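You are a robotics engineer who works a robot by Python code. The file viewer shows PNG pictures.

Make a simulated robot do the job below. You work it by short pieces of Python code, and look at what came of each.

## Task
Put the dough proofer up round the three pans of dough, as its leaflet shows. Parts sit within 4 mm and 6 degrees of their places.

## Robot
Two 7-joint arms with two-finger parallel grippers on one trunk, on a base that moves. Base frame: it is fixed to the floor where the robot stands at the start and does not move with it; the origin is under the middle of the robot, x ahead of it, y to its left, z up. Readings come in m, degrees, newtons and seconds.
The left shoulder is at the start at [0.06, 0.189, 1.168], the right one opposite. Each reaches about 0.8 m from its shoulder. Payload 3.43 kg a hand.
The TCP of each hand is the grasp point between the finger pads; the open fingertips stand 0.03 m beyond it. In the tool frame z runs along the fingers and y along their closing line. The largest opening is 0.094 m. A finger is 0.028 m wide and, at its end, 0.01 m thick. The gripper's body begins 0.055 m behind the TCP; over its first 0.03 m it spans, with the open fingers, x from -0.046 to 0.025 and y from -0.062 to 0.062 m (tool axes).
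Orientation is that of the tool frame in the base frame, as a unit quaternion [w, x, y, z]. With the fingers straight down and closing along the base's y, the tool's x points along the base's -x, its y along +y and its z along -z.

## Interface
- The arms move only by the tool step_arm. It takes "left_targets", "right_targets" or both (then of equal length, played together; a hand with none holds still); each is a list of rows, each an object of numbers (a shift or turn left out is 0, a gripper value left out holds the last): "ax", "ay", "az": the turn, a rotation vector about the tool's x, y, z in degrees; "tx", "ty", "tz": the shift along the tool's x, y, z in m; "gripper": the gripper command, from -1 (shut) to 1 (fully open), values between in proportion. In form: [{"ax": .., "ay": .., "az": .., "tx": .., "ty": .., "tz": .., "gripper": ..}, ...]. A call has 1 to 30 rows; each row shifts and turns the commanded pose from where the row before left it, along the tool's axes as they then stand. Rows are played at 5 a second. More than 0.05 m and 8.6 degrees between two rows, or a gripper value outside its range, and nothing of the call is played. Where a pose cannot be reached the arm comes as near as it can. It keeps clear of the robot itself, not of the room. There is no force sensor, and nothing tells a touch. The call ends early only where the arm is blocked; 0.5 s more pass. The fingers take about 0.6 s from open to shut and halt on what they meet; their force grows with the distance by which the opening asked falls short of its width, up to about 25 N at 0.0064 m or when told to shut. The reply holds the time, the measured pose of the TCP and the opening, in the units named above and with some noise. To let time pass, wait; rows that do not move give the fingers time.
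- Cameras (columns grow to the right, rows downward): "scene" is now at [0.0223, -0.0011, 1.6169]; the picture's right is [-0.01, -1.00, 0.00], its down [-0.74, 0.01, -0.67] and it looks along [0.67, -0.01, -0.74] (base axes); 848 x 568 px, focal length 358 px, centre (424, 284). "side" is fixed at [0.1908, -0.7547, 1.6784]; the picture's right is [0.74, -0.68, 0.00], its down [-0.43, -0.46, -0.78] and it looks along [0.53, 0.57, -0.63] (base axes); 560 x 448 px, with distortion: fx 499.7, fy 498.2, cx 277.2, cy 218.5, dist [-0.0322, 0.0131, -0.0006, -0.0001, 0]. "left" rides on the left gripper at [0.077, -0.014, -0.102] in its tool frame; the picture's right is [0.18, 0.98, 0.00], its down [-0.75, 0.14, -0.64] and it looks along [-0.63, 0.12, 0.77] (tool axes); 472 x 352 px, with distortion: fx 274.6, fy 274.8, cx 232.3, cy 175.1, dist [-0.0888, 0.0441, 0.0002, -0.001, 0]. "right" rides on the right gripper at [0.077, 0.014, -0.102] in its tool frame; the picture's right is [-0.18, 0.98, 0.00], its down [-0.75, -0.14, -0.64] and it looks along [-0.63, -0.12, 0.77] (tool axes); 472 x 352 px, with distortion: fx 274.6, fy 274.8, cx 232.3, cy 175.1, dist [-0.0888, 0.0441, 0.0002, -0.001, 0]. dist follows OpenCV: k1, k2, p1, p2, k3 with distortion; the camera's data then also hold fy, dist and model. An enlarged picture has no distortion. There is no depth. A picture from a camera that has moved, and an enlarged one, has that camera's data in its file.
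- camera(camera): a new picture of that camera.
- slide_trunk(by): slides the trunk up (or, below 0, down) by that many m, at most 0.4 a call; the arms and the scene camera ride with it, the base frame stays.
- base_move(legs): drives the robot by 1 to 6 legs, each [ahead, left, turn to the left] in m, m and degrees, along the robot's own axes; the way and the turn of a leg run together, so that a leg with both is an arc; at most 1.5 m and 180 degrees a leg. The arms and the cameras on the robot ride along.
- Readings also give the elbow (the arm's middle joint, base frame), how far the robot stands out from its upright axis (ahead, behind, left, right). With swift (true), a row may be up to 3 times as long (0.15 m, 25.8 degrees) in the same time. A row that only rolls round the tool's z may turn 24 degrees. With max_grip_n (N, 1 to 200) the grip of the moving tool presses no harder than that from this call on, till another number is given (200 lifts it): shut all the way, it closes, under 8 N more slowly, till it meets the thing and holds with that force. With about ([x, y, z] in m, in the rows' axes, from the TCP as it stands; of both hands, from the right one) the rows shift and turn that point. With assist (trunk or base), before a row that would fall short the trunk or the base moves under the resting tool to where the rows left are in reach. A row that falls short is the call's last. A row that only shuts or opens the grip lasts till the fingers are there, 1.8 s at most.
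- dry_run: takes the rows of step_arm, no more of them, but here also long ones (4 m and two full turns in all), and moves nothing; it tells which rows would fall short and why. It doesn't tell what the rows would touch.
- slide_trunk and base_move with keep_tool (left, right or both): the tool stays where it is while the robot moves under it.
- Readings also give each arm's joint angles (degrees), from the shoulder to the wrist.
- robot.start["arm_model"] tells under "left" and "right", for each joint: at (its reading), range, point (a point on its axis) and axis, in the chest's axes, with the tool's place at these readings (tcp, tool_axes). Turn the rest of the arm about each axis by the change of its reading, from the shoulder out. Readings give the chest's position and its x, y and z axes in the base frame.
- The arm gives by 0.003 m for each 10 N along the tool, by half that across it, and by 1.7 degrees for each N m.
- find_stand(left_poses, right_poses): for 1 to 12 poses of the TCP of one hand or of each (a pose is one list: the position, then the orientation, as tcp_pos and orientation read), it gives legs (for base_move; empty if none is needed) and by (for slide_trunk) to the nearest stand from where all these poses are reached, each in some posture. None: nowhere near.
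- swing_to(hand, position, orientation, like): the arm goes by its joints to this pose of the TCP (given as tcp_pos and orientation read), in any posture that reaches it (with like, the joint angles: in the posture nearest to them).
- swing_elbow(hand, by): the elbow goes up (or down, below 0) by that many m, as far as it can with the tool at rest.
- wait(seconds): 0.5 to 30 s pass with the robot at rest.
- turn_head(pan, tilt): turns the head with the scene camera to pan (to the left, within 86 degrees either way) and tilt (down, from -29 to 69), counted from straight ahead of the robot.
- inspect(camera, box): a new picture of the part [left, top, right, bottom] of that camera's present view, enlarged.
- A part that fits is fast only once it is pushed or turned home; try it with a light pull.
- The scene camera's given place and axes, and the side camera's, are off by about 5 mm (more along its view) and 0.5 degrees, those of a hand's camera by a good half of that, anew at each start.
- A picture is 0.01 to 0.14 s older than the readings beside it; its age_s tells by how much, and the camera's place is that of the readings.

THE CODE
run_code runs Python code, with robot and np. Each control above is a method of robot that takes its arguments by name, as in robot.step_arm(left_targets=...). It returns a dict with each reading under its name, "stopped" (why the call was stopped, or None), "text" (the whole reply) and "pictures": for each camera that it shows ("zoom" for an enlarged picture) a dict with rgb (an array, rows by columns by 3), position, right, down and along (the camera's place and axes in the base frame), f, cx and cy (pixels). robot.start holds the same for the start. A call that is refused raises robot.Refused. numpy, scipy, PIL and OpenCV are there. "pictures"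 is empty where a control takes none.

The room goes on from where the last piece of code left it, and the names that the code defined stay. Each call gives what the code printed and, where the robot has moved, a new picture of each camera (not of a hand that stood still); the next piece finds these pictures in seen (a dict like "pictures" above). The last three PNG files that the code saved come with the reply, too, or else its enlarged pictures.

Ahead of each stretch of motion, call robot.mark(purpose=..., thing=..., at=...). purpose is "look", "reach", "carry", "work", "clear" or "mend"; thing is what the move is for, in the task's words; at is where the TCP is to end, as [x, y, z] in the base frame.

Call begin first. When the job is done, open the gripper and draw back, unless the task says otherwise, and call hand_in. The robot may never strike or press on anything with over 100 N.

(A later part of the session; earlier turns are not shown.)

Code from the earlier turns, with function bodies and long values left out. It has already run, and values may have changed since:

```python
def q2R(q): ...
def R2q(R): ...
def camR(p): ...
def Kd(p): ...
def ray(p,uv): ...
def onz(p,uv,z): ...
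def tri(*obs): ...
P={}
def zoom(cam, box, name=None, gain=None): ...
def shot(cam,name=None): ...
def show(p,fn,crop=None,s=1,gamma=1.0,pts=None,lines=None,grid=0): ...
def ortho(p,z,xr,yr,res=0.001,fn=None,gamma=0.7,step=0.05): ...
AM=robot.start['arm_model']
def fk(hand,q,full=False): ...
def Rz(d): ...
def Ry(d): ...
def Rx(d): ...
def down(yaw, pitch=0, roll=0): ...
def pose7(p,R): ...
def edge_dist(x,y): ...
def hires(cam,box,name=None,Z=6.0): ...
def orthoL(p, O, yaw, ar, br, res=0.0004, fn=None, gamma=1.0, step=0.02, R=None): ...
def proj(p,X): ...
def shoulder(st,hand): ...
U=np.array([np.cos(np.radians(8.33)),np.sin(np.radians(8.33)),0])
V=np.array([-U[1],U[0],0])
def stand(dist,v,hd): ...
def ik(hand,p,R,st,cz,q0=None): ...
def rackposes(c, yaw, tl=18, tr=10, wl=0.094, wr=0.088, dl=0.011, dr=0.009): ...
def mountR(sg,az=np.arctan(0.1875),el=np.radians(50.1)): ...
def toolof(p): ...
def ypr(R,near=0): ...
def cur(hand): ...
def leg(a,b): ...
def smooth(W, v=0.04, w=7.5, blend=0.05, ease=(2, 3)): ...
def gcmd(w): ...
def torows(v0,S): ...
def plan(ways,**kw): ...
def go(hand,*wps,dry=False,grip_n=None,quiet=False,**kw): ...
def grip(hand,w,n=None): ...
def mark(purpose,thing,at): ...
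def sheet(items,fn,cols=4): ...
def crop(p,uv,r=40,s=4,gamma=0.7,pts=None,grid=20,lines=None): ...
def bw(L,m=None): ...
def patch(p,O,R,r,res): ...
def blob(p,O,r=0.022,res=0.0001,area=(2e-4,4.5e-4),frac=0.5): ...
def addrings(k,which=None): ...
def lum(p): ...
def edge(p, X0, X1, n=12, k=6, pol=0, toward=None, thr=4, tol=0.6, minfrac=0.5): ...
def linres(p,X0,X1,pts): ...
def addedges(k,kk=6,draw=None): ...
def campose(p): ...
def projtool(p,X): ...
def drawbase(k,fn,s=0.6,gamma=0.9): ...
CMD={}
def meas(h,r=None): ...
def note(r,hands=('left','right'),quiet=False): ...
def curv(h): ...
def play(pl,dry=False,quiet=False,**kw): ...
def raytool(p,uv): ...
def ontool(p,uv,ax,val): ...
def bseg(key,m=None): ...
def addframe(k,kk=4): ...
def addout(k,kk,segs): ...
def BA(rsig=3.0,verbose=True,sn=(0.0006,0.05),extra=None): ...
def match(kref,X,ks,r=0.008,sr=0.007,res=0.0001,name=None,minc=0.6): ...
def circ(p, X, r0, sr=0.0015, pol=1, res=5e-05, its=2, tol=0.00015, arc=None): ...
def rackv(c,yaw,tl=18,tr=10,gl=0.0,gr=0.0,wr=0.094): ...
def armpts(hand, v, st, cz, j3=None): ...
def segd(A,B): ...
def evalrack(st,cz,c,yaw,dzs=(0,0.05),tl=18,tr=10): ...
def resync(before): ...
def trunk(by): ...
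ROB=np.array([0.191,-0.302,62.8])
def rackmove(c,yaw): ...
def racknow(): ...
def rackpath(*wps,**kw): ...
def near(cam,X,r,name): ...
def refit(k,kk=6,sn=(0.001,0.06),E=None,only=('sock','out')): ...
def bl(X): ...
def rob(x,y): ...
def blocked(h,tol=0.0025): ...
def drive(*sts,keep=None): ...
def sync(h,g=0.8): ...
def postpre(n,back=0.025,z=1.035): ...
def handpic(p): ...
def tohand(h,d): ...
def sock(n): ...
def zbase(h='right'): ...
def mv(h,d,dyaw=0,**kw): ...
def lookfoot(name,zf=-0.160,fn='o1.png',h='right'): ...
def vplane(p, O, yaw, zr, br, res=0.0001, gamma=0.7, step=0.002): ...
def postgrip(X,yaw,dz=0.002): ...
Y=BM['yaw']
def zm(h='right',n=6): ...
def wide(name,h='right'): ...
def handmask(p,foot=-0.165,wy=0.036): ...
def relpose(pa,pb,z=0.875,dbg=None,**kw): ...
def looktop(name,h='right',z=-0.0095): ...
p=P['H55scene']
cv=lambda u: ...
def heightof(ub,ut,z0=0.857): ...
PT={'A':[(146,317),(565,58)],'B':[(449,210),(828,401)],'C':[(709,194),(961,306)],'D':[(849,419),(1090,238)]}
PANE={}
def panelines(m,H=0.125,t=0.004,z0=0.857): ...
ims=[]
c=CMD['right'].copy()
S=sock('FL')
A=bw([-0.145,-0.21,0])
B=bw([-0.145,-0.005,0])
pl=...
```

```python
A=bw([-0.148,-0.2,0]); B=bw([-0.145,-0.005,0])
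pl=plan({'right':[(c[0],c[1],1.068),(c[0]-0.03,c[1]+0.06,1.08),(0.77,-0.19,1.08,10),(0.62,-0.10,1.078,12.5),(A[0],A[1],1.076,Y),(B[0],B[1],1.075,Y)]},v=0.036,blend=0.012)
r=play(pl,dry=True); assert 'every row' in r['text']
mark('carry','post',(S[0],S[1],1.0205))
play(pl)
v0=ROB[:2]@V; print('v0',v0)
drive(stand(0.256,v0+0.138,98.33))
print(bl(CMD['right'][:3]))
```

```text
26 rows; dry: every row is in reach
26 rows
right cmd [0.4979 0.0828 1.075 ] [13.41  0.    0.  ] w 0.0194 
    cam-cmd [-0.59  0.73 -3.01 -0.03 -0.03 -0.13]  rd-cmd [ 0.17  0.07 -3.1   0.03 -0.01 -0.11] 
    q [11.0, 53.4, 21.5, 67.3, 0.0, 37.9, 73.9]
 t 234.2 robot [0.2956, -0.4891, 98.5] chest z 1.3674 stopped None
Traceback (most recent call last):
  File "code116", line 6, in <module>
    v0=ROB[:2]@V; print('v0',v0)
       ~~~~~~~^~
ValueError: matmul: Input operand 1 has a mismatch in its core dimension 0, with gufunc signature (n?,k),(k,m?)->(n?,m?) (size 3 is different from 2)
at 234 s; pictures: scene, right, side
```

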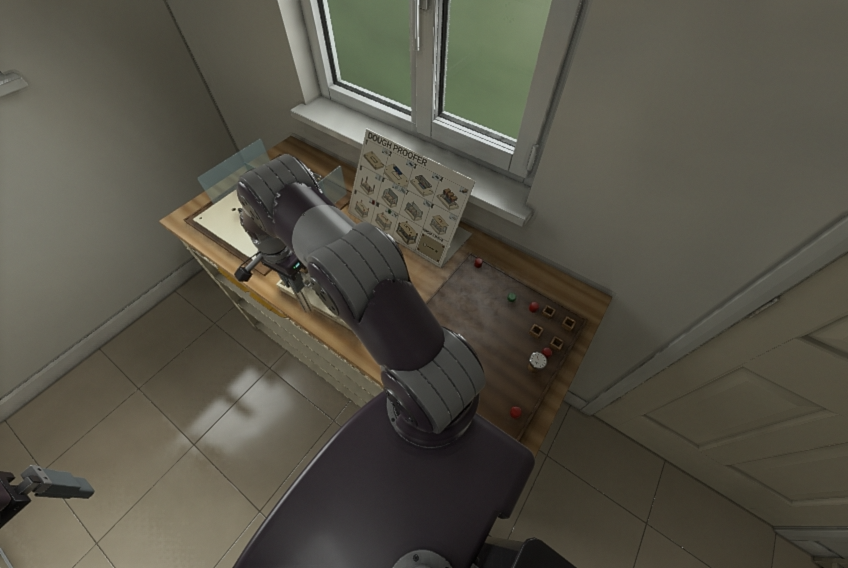

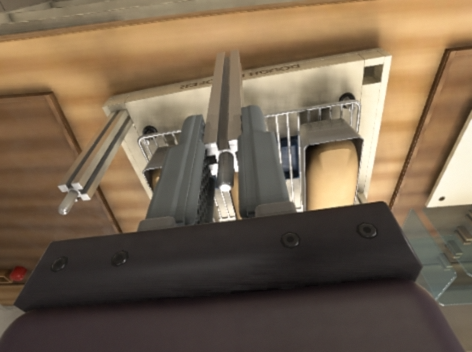

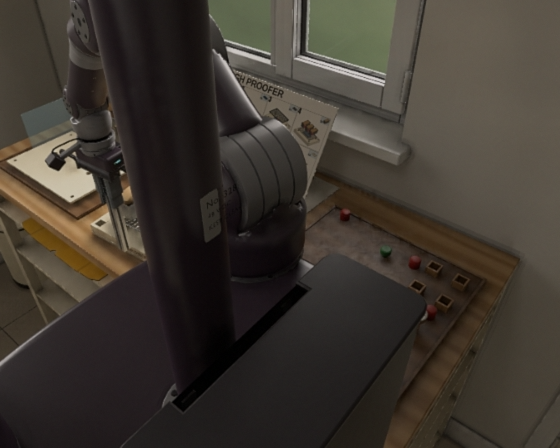

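```python
hires('scene',[460,240,600,430],'H56scene'); hires('side',[320,190,490,340],'H56side'); wide('H56right')
uv=lambda X:np.array([np.array(X[:2])@U[:2],np.array(X[:2])@V[:2]])
v0=uv(ROB)[1]; print('v0',v0)
drive(stand(0.256,v0+0.138,98.33))
print(bl(CMD['right'][:3]))
```

```text
v0 -0.5263499835183719
left cmd [ 0.0111 -0.0256  1.2957] [98.56  0.    0.  ] w 0.0942 
    cam-cmd [-0.44 -0.33  0.16  0.03  0.09  0.01]  rd-cmd [ 0.44  0.33 -0.16 -0.05 -0.    0.  ] 
    q [5.3, -13.3, 41.4, 101.4, 0.0, 50.3, -5.1]
right cmd [0.4778 0.2184 1.0724] [13.47  0.    0.  ] w 0.0194 
    cam-cmd [-0.2   0.49 -0.8   0.02  0.12 -0.13]  rd-cmd [ 0.2  -0.49  0.8  -0.03 -0.01 -0.11] 
    q [11.0, 53.2, 21.5, 67.4, 0.0, 37.8, 73.9]
 t 236.2 robot [0.28, -0.3512, 98.4] chest z 1.3683 stopped None
 ROB [ 0.2781 -0.3496 98.3781] edge dist 0.2555 stands out [0.587, 0.263, 0.278, 0.329]
[-0.1331  0.1315  0.1896]
at 236 s; pictures: scene, right, left, side, 2162_zoom.png, 2163_zoom.png, 2164_zoom.png
```

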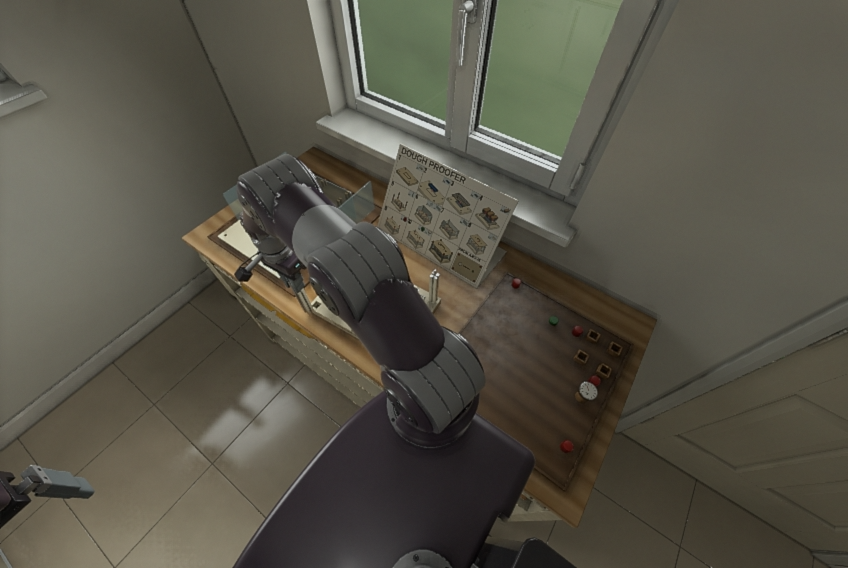

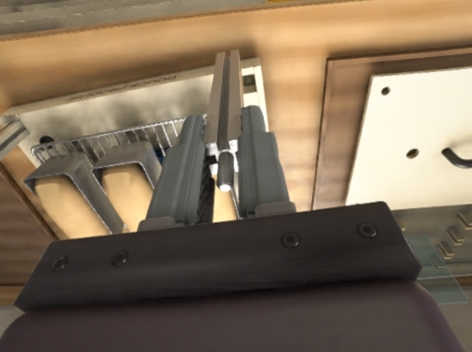

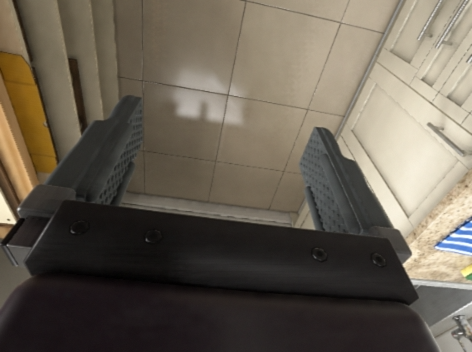

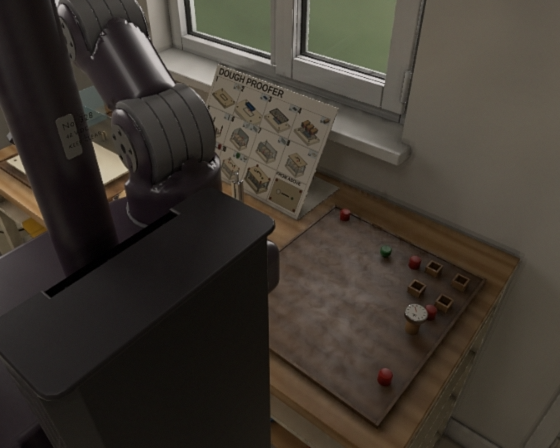

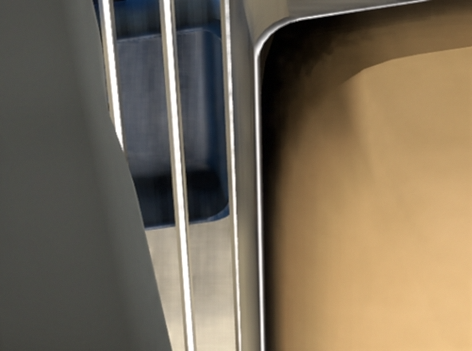

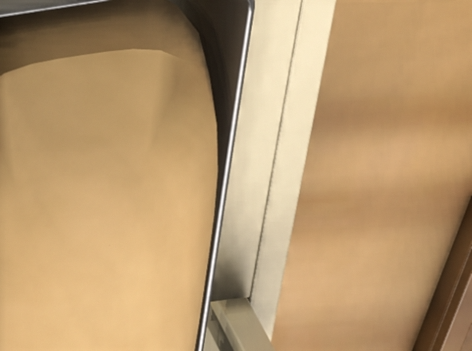

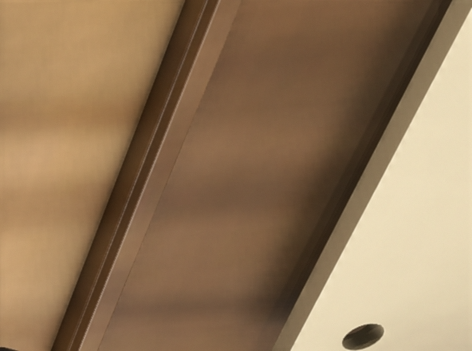

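```python
S2=S-Rz(Y)@np.array([0.0016,-0.0004,0])
go('right',(S2[0],S2[1],1.058,Y),(S2[0],S2[1],1.0475,Y),v=0.016,blend=0.006)
q=lookfoot('H57right',zf=-0.1593)
```

```text
6 rows
right cmd [0.5101 0.2404 1.0475] [13.41  0.    0.  ] w 0.0194 
    cam-cmd [ 0.98 -0.42  1.1  -0.    0.12 -0.15]  rd-cmd [ 0.57 -0.35  1.2   0.03 -0.01 -0.11] 
    q [14.6, 62.3, 17.9, 58.5, -0.1, 41.3, 70.4]
 t 237.9 robot [0.28, -0.3514, 98.4] chest z 1.3684 stopped None
base plane -165.5
at 238 s; pictures: scene, right, side, o1.png
```

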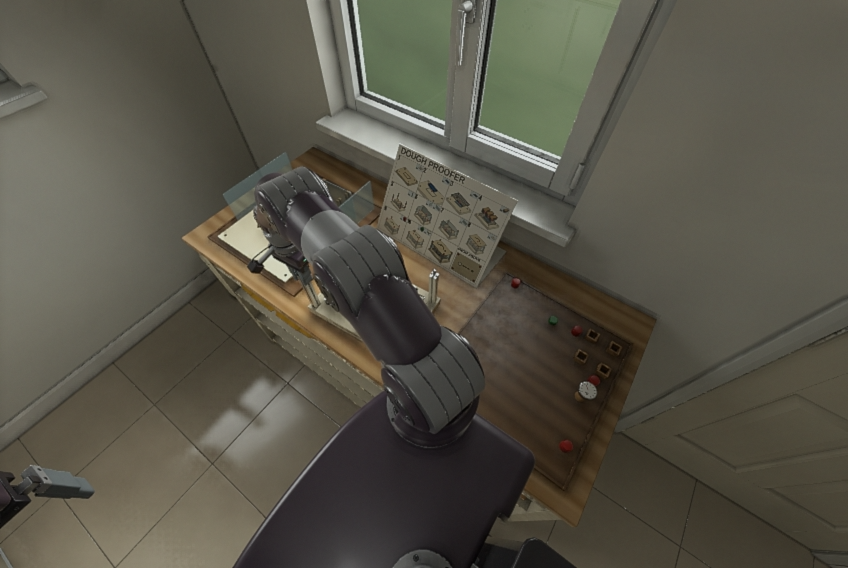

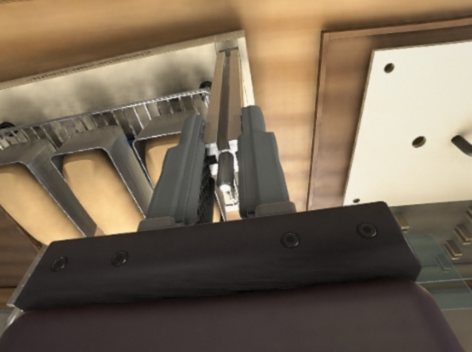

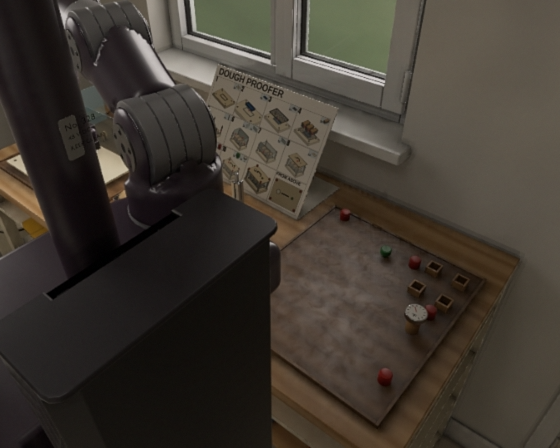

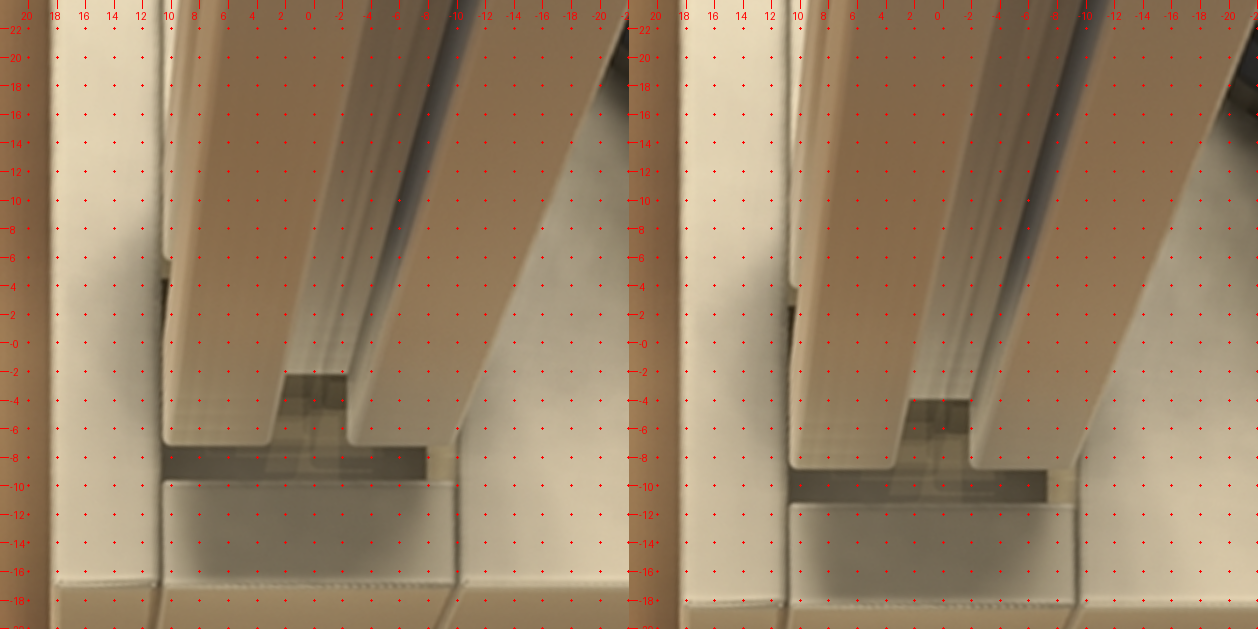

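```python
go('right',mv('right',(-0.4,-0.35,-3.5)),mv('right',(-0.4,-0.35,-10.0)),v=0.0025,blend=0.001,ease=(0,0))
q=lookfoot('H58right',zf=-0.1593)
```

```text
5 rows
right cmd [0.5098 0.2399 1.0375] [13.41  0.    0.  ] w 0.0194 
    cam-cmd [-0.14  0.31 -0.32  0.06  0.11 -0.14]  rd-cmd [ 0.18 -0.12  1.    0.03 -0.03 -0.23] 
    q [14.5, 63.8, 18.0, 57.6, -0.1, 40.7, 70.5]
 t 239.4 robot [0.28, -0.3514, 98.4] chest z 1.3684 stopped None
base plane -154.9
at 239 s; pictures: scene, right, side, o1.png
```

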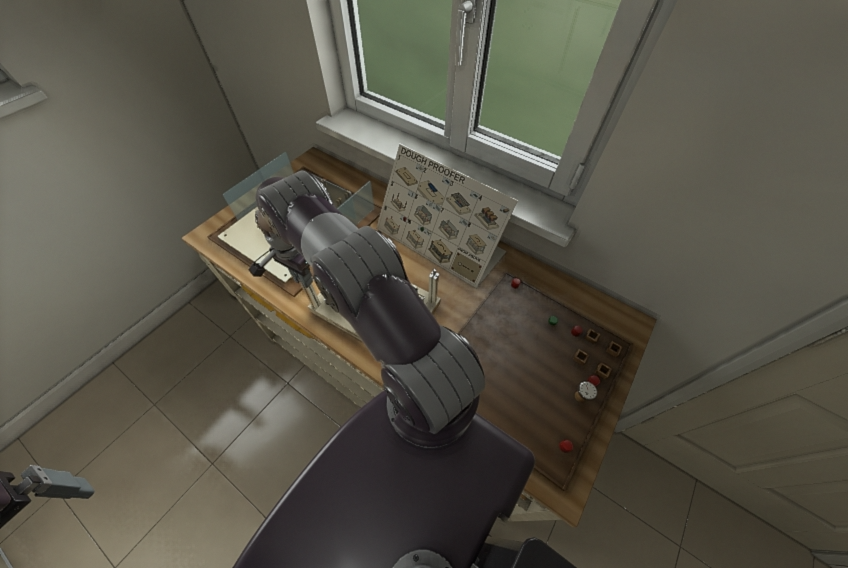

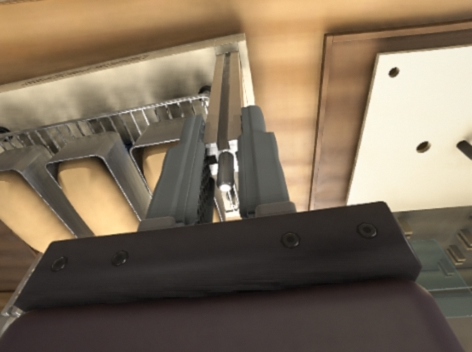

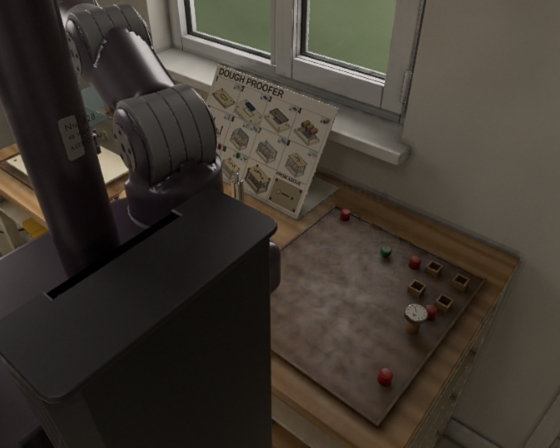

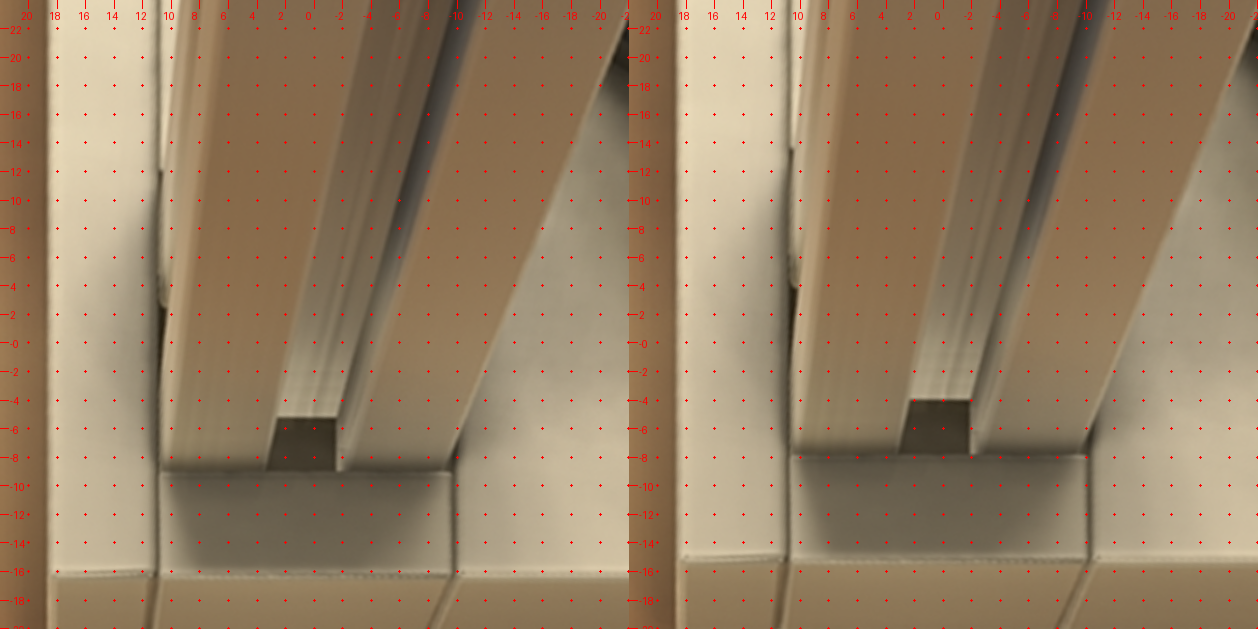

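```python
c=CMD['right'].copy(); mark('work','post',(c[0],c[1],1.0205))
go('right',(c[0],c[1],1.0205),(c[0],c[1],1.0135),v=0.005,blend=0.001,ease=(0,1))
a,b=meas('right'); zs=(a[2]+b[2])/2; print('seat',zs)
assert abs(zs-1.0205)<0.0025
mark('clear','post',(c[0],c[1],1.10))
go('right',(c[0],c[1],1.018),v=0.005,ease=(0,0),quiet=True); grip('right',0.036)
go('right',(c[0],c[1],1.10),v=0.03)
wide('H59right')
mC=PANE['C']; mark('reach','short pane',(mC['c'][0],mC['c'][1],0.994))
drive(stand(0.256,0.10,98.33))
```

```text
6 rows
right cmd [0.5098 0.2399 1.0135] [13.41  0.    0.  ] w 0.0197 
    cam-cmd [-1.54  0.45  6.48  0.12  0.09 -0.22]  rd-cmd [ 1.18  0.78  7.8   0.03  0.09 -0.24] 
    q [14.5, 67.6, 17.2, 54.6, -0.2, 40.7, 70.6]
 t 240.8 robot [0.28, -0.3515, 98.4] chest z 1.3678 stopped None
seat 1.0206381856932492
right cmd [0.5098 0.2399 1.018 ] [13.41  0.    0.  ] w 0.0357 
    cam-cmd [-0.36  0.47 -0.32 -0.07  0.02 -0.22]  rd-cmd [ 0.38 -0.22  0.6   0.03 -0.04 -0.34] 
    q [14.5, 67.1, 17.7, 55.3, -0.1, 40.1, 70.5]
 t 242.3 robot [0.28, -0.3514, 98.4] chest z 1.3679 stopped None
6 rows
right cmd [0.5098 0.2399 1.1   ] [13.41  0.    0.  ] w 0.0357 
    cam-cmd [-0.01  0.82 -0.67  0.1   0.07 -0.16]  rd-cmd [ 0.38 -0.82  1.3   0.03 -0.03 -0.23] 
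    q [14.5, 54.9, 17.7, 62.6, -0.1, 45.0, 70.5]
 t 243.8 robot [0.28, -0.3514, 98.4] chest z 1.3679 stopped None
left cmd [-0.0564  0.4597  1.2949] [98.19  0.    0.  ] w 0.0942 
    cam-cmd [ 0.69 -0.74  0.1  -0.04  0.07  0.02]  rd-cmd [-0.69  0.74 -0.1   0.09 -0.    0.  ] 
    q [5.3, -13.2, 41.4, 101.3, 0.0, 50.3, -5.1]
right cmd [0.4433 0.7232 1.1007] [13.16  0.    0.  ] w 0.0357 
    cam-cmd [-0.28  0.26 -0.94 -0.02  0.03 -0.33]  rd-cmd [ 0.28 -0.26  0.94  0.05 -0.04 -0.34] 
    q [14.5, 54.9, 17.7, 62.6, -0.1, 45.0, 70.5]
 t 247.6 robot [0.2056, 0.1322, 98.1] chest z 1.3679 stopped None
 ROB [ 0.2069  0.1348 98.0361] edge dist 0.2557 stands out [0.603, 0.263, 0.278, 0.364]
at 248 s; pictures: scene, right, left, side, 2231_zoom.png, 2232_zoom.png, 2233_zoom.png
```

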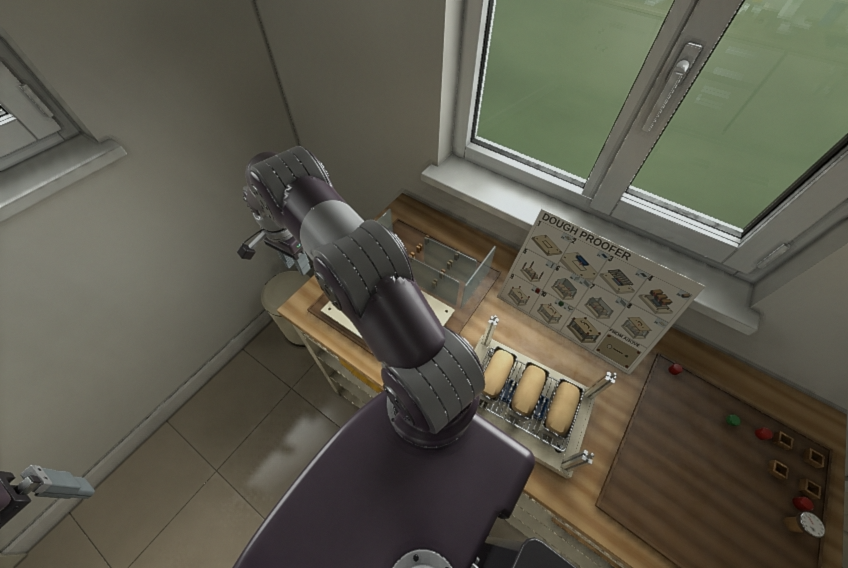

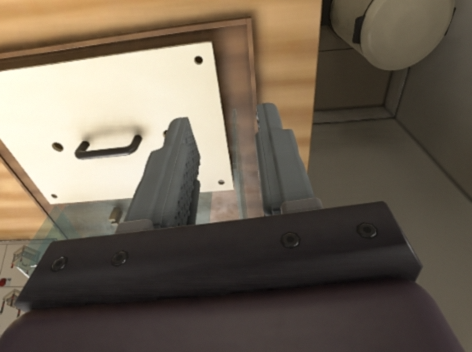

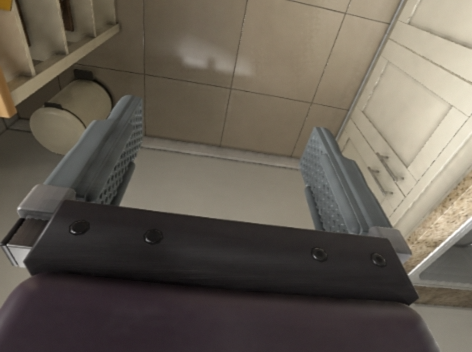

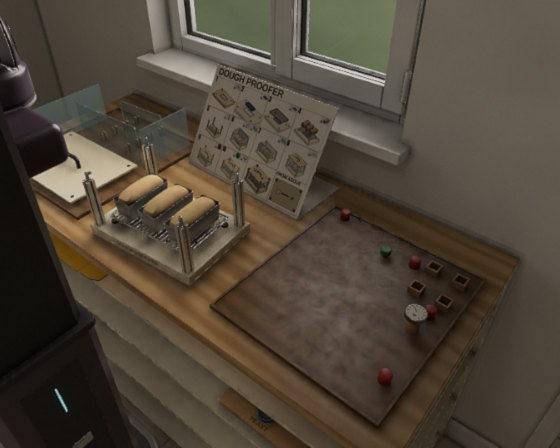

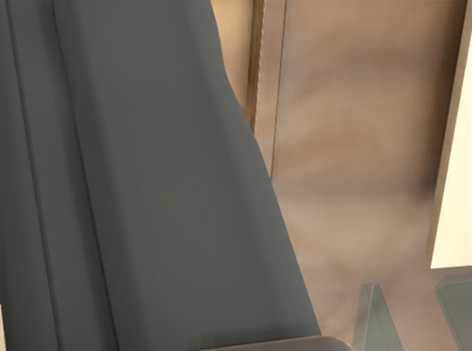

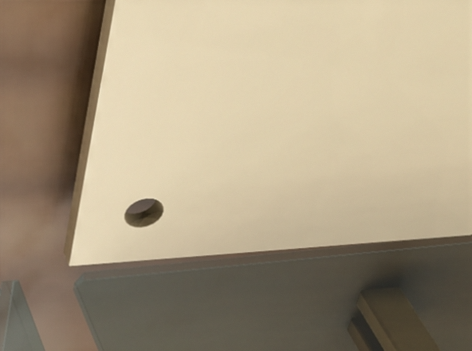

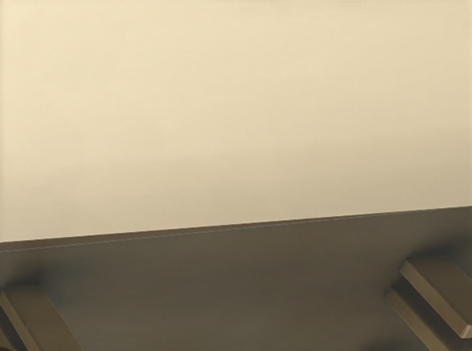

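```python
hires('scene',[370,200,640,490],'H60scene'); hires('side',[20,80,270,290],'H60side'); hires('right',[0,0,330,260],'H60right')
hires('scene',[660,350,848,560],'H60sceneR')
show(P['H60scene'],'o1.png',crop=(0,0,900,800),s=1.3,gamma=0.75,grid=100)
show(P['H60side'],'o2.png',s=0.9,gamma=0.75,grid=100)
show(P['H60right'],'o3.png',s=0.65,gamma=0.9,grid=100)
```

```text
at 248 s; pictures: o1.png, o2.png, o3.png
```

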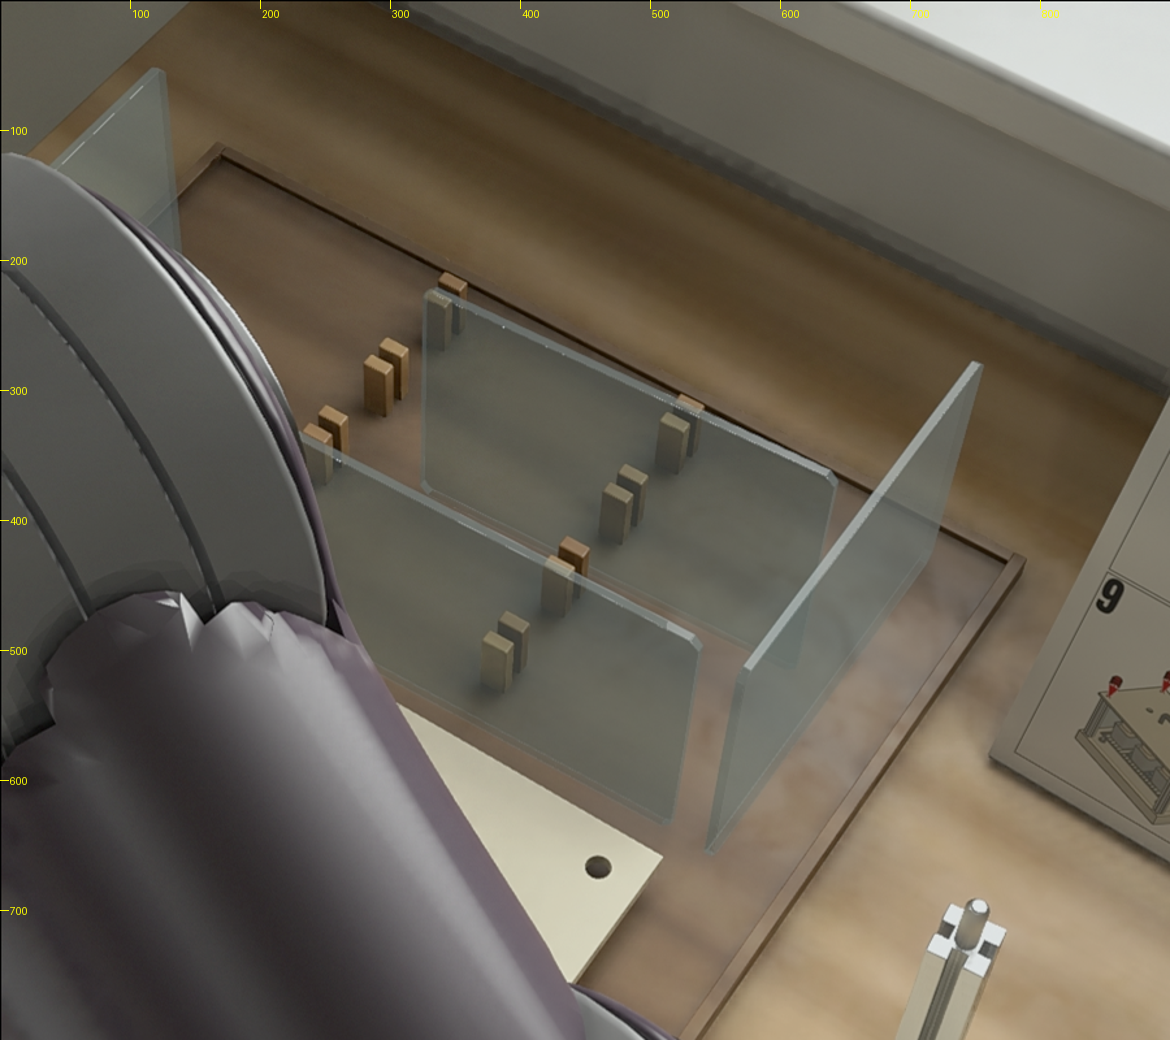

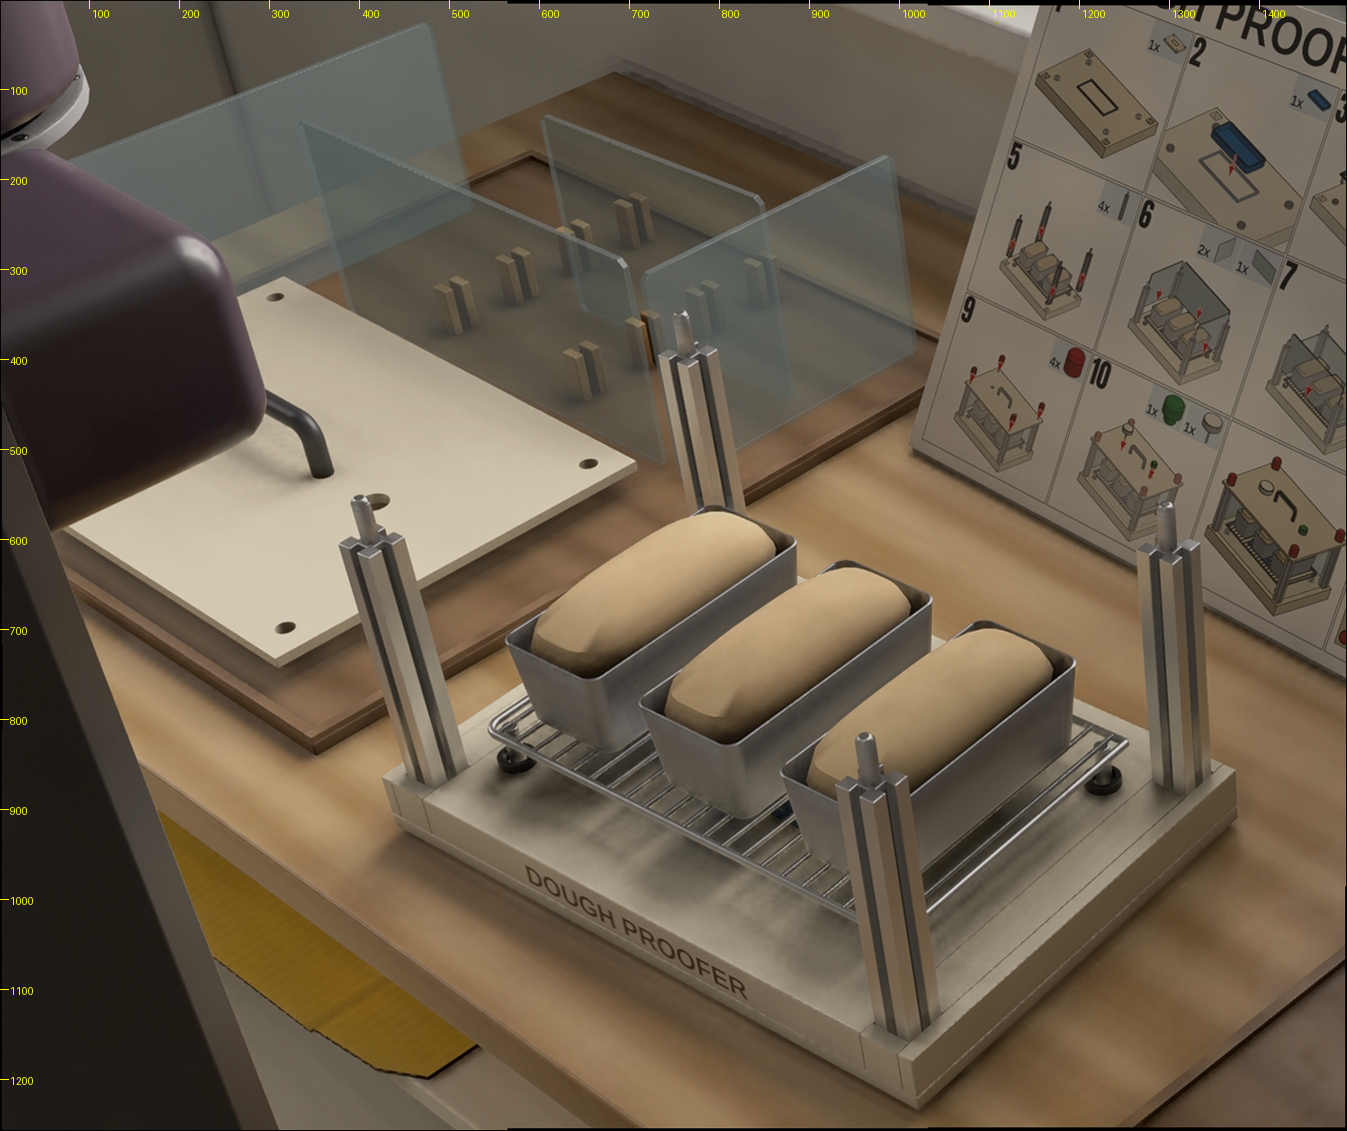

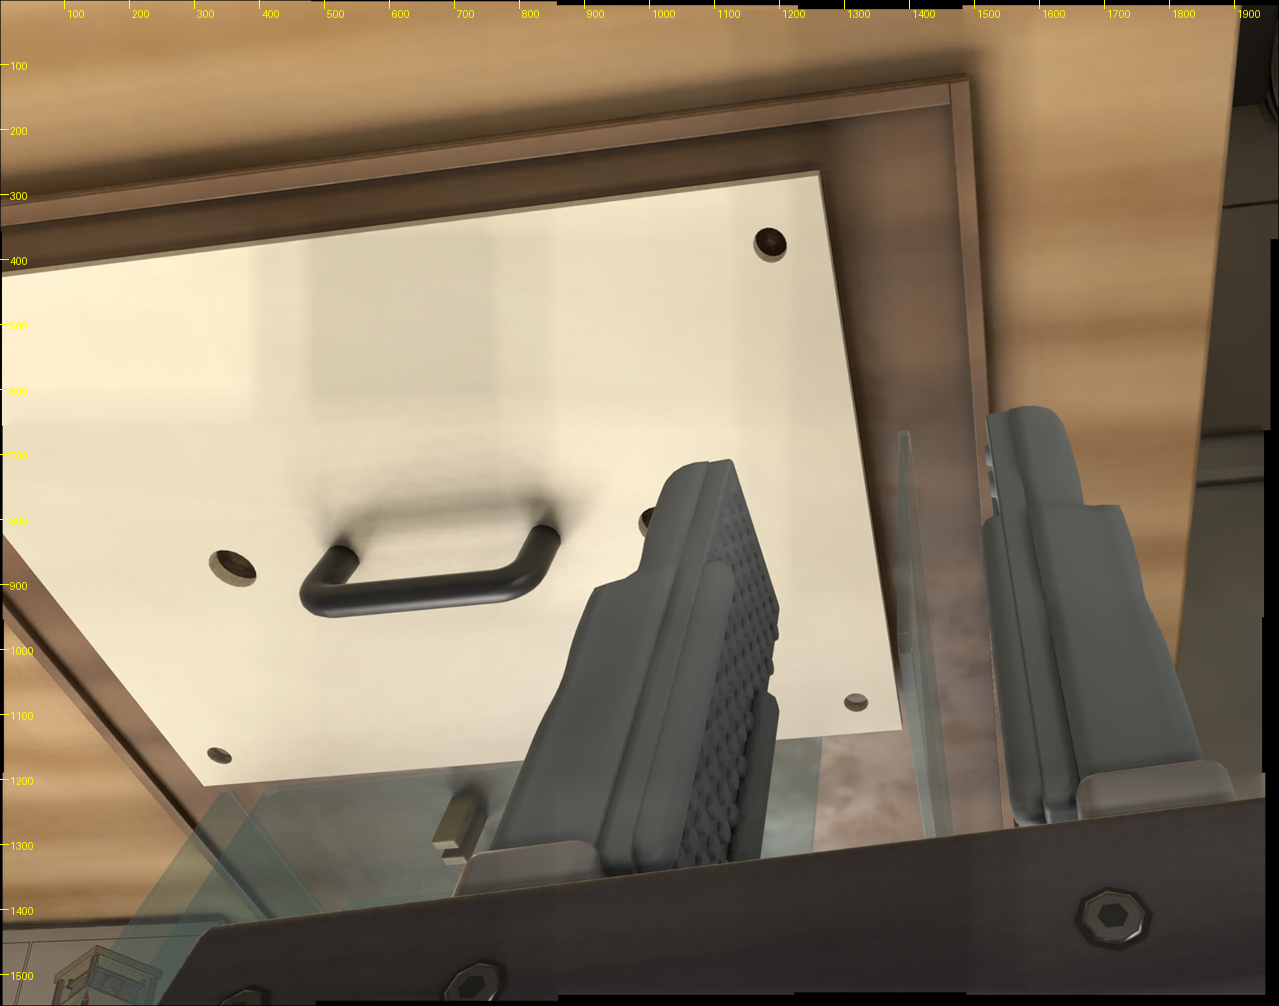

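```python
refit('H60scene'); refit('H60side')
ZT=1.0108
def posttops(ks,fn='o1.png',r=0.016,names=('BL','BR','FL','FR'),res=0.0001):
    sheet([orthoL(P[k],np.r_[sock(n)[:2],ZT],Y,(-r,r),(-r,r),res,None,gamma=1,step=0.002) for k in ks for n in names],fn,len(names))
posttops(['H60scene','H60side'])
PANE['C'].update(c=np.array([0.815,0.529])); PANE['D'].update(c=np.array([0.830,0.426])); PANE['B'].update(c=np.array([0.716,0.569])); PANE['A'].update(c=np.array([0.673,0.758]))
def panetop(k,ks,z=0.984,w=0.012,res=0.0002):
    m=PANE[k]; L=m['L']/2+0.012
    return [orthoL(P[q],np.r_[m['c'],z],m['yaw']-90,(-w,w),(-L,L),res,None,gamma=0.8,step=0.004) for q in ks]
sheet(panetop('C',['H60scene','H60side','H55scene'],res=0.00015)+panetop('D',['H60scene','H60side','H55scene'],res=0.00015),'o2.png',1)
```

```text
H60scene 5 edges; dn [-0.01  0.1  -0.02] [-0.001 -0.01  -0.011] med px 0.07
H60side 6 edges; dn [-0.2   0.12  0.01] [ 0.018  0.03  -0.035] med px 0.11
at 248 s; pictures: o1.png, o2.png
```

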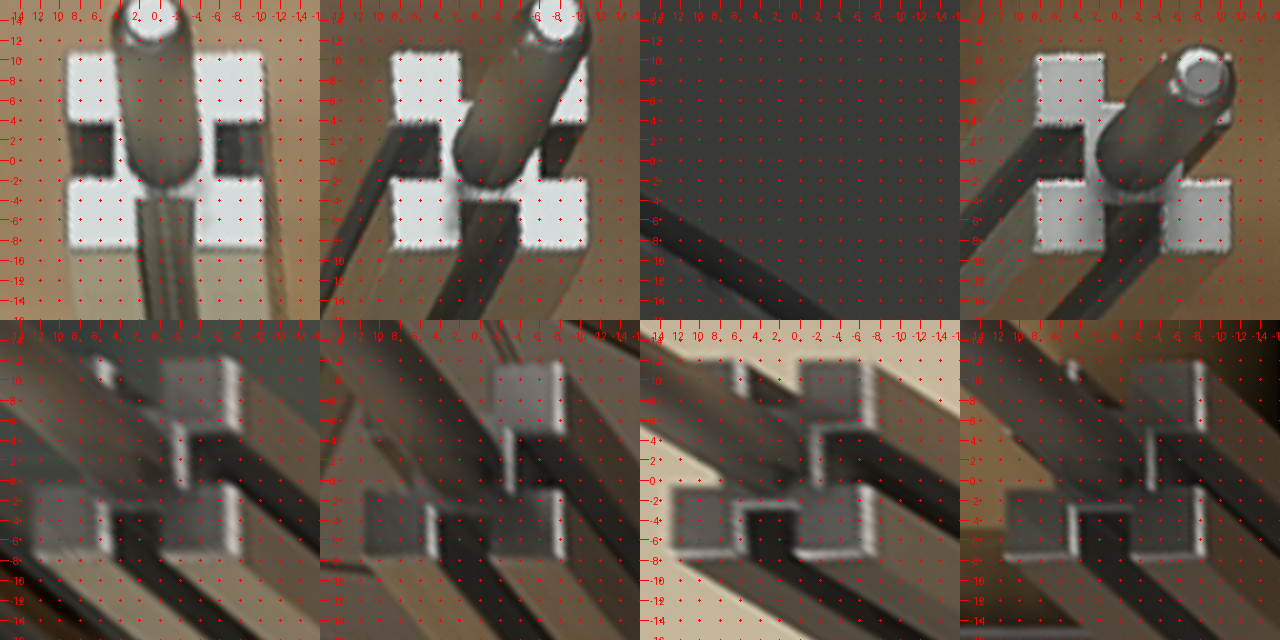

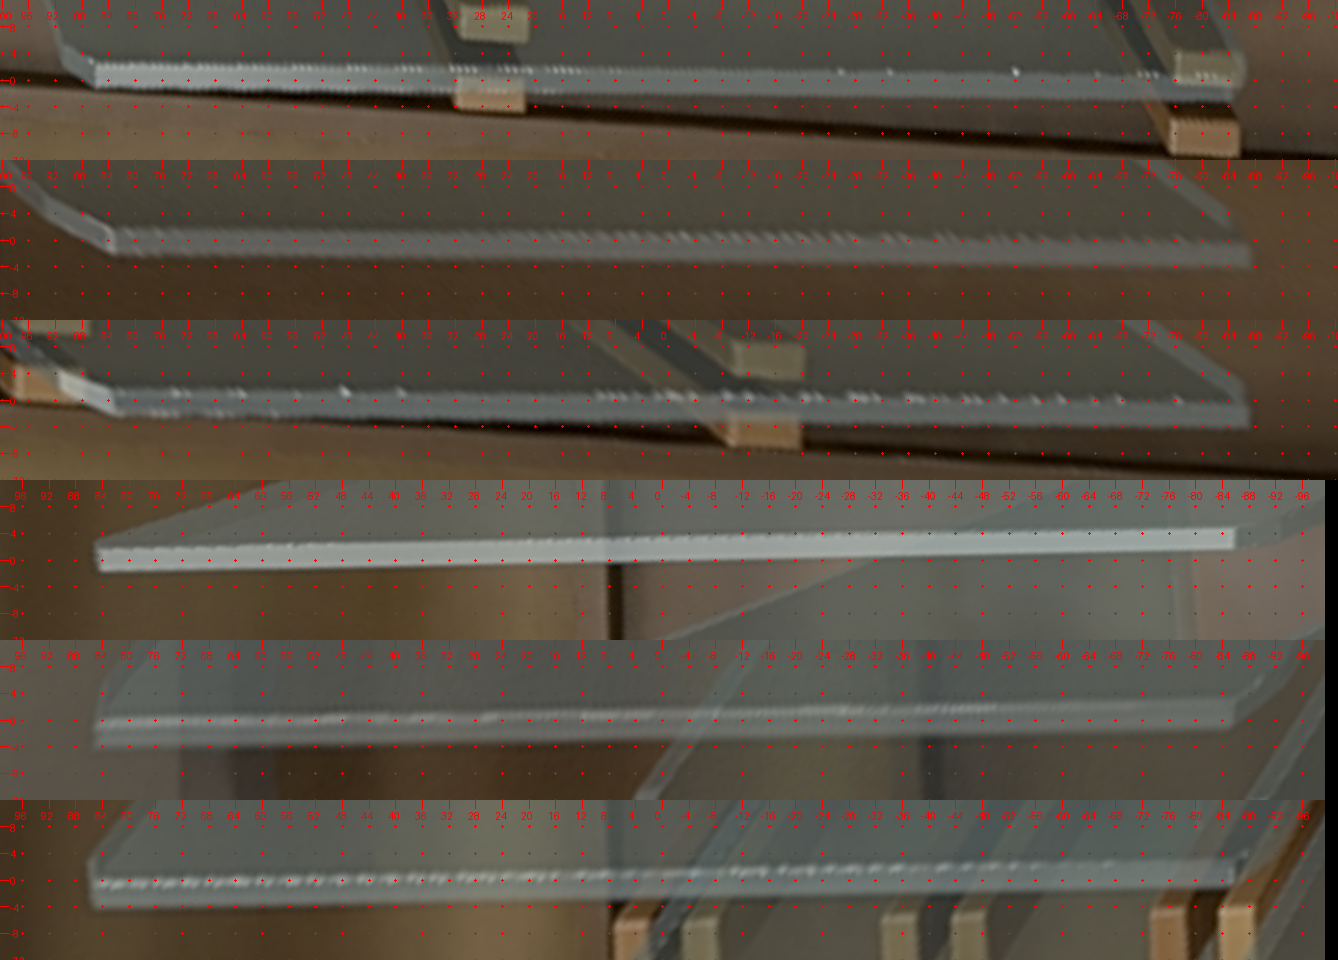

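```python
ZT=1.0125; ZP=0.986
m=PANE['C']; m['c']=m['c']+(Rz(m['yaw']-90)@np.array([0.00115,0.0012,0]))[:2]; m['yaw']=102.0; m['L']=0.178
m=PANE['D']; m['c']=m['c']+(Rz(m['yaw']-90)@np.array([0.002,-0.002,0]))[:2]; m['yaw']=7.67+1.1; m['L']=0.178
print(PANE)
m=PANE['C']; X=m['c']-Rz(m['yaw'])[:2,0]*0.0
pl=plan({'right':[(0.66,0.635,1.10,60,0,0,0.034),(X[0]-0.015,X[1]+0.01,1.07,102,0,0,0.032),(X[0],X[1],1.05,102),(X[0],X[1],1.03,102)]},v=0.036,w=8,blend=0.015)
print(pl['right'][1].round(3)); r=play(pl,dry=True)
print(ik('right',np.r_[X,0.996],down(102),ROB,1.368), np.linalg.norm(shoulder(ROB,'right')[:2]-X))
```

```text
{'A': {'c': array([0.673, 0.758]), 'yaw': np.float64(8.02190148352737), 'L': np.float64(0.275478189237496)}, 'B': {'c': array([0.716, 0.569]), 'yaw': np.float64(-78.9667522675706), 'L': np.float64(0.2766020307365843)}, 'C': {'c': array([0.8141, 0.5276]), 'yaw': 102.0, 'L': 0.178}, 'D': {'c': array([0.8283, 0.4238]), 'yaw': 8.77, 'L': 0.178}}
[[  0.454   0.719   1.101  15.465   0.      0.      0.036]
 [  0.475   0.71    1.101  20.072   0.      0.      0.036]
 [  0.507   0.697   1.1    26.982   0.      0.      0.035]
 [  0.539   0.684   1.1    33.892   0.      0.      0.035]
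 [  0.571   0.671   1.1    40.802   0.      0.      0.035]
 [  0.603   0.658   1.1    47.712   0.      0.      0.035]
 [  0.635   0.645   1.1    54.622   0.      0.      0.034]
 [  0.666   0.631   1.099  61.876   0.      0.      0.034]
 [  0.692   0.613   1.093  69.545   0.      0.      0.034]
 [  0.717   0.595   1.088  77.214   0.      0.      0.033]
 [  0.742   0.577   1.082  84.883   0.      0.      0.033]
 [  0.768   0.559   1.077  92.552   0.      0.      0.032]
 [  0.794   0.542   1.071 100.157   0.      0.      0.032]
 [  0.81    0.53    1.055 102.      0.      0.      0.032]
 [  0.814   0.528   1.039 102.      0.      0.      0.032]
 [  0.814   0.528   1.03  102.      0.      0.      0.032]]
16 rows; dry: every row is in reach
(np.float64(2.9778203077826397e-05), array([ 62.3641,  78.4873,   8.9592,  48.9023,  -0.0504,  43.667 , -66.2946])) 0.5275449198031168
at 248 s; pictures: scene, side
```

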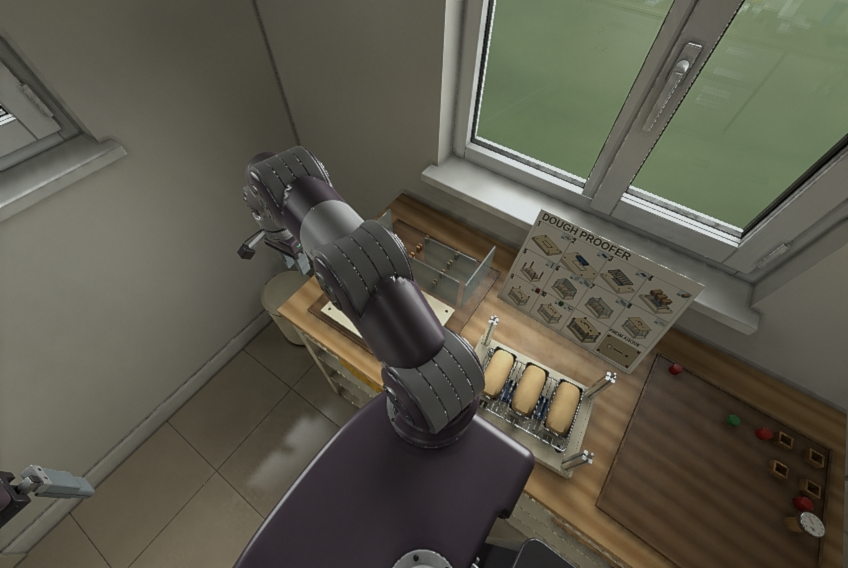

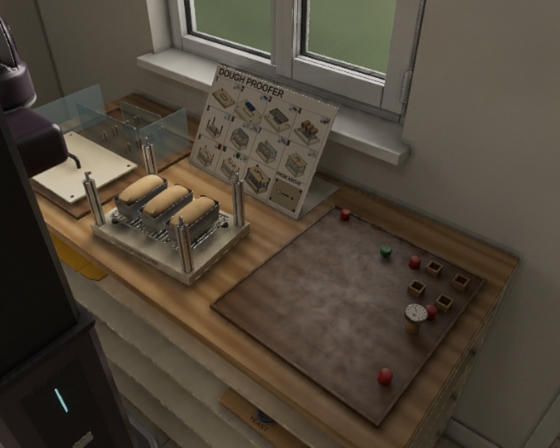

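```python
play(pl)
def lookpane(h,name,ztop=ZP,fn='o1.png',L=0.178,zb=None):
    p=hires(h,[130,0,330,250],name); q=handpic(p); a,b=meas(h); z=(a[2]+b[2])/2
    zt=ztop-z; print('top plane',zt)
    I1=orthoL(q,(0,0,zt),-90,(-0.012,0.012),(-0.07,0.11),0.00013,None,gamma=0.8,step=0.002)
    I2=orthoL(q,(0,0,zt-0.129),-90,(-0.012,0.012),(-0.04,0.15),0.00014,None,gamma=0.8,step=0.004)
    sheet([I1,I2],fn,1); show(p,'o2.png',s=0.6,gamma=0.8); return q
q=lookpane('right','H61right')
```

```text
16 rows
right cmd [0.8141 0.5276 1.03  ] [102.   0.   0.] w 0.0317 
    cam-cmd [ 1.01 -0.37 -0.55 -0.03 -0.3   0.21]  rd-cmd [ 0.16 -0.08 -0.5   0.02 -0.38  0.28] 
    q [62.2, 70.3, 14.4, 49.8, -0.2, 45.7, -65.9]
 t 251.5 robot [0.2056, 0.1321, 98.1] chest z 1.3689 stopped None
top plane -0.04347254636781672
at 252 s; pictures: scene, right, side, o1.png, o2.png
```

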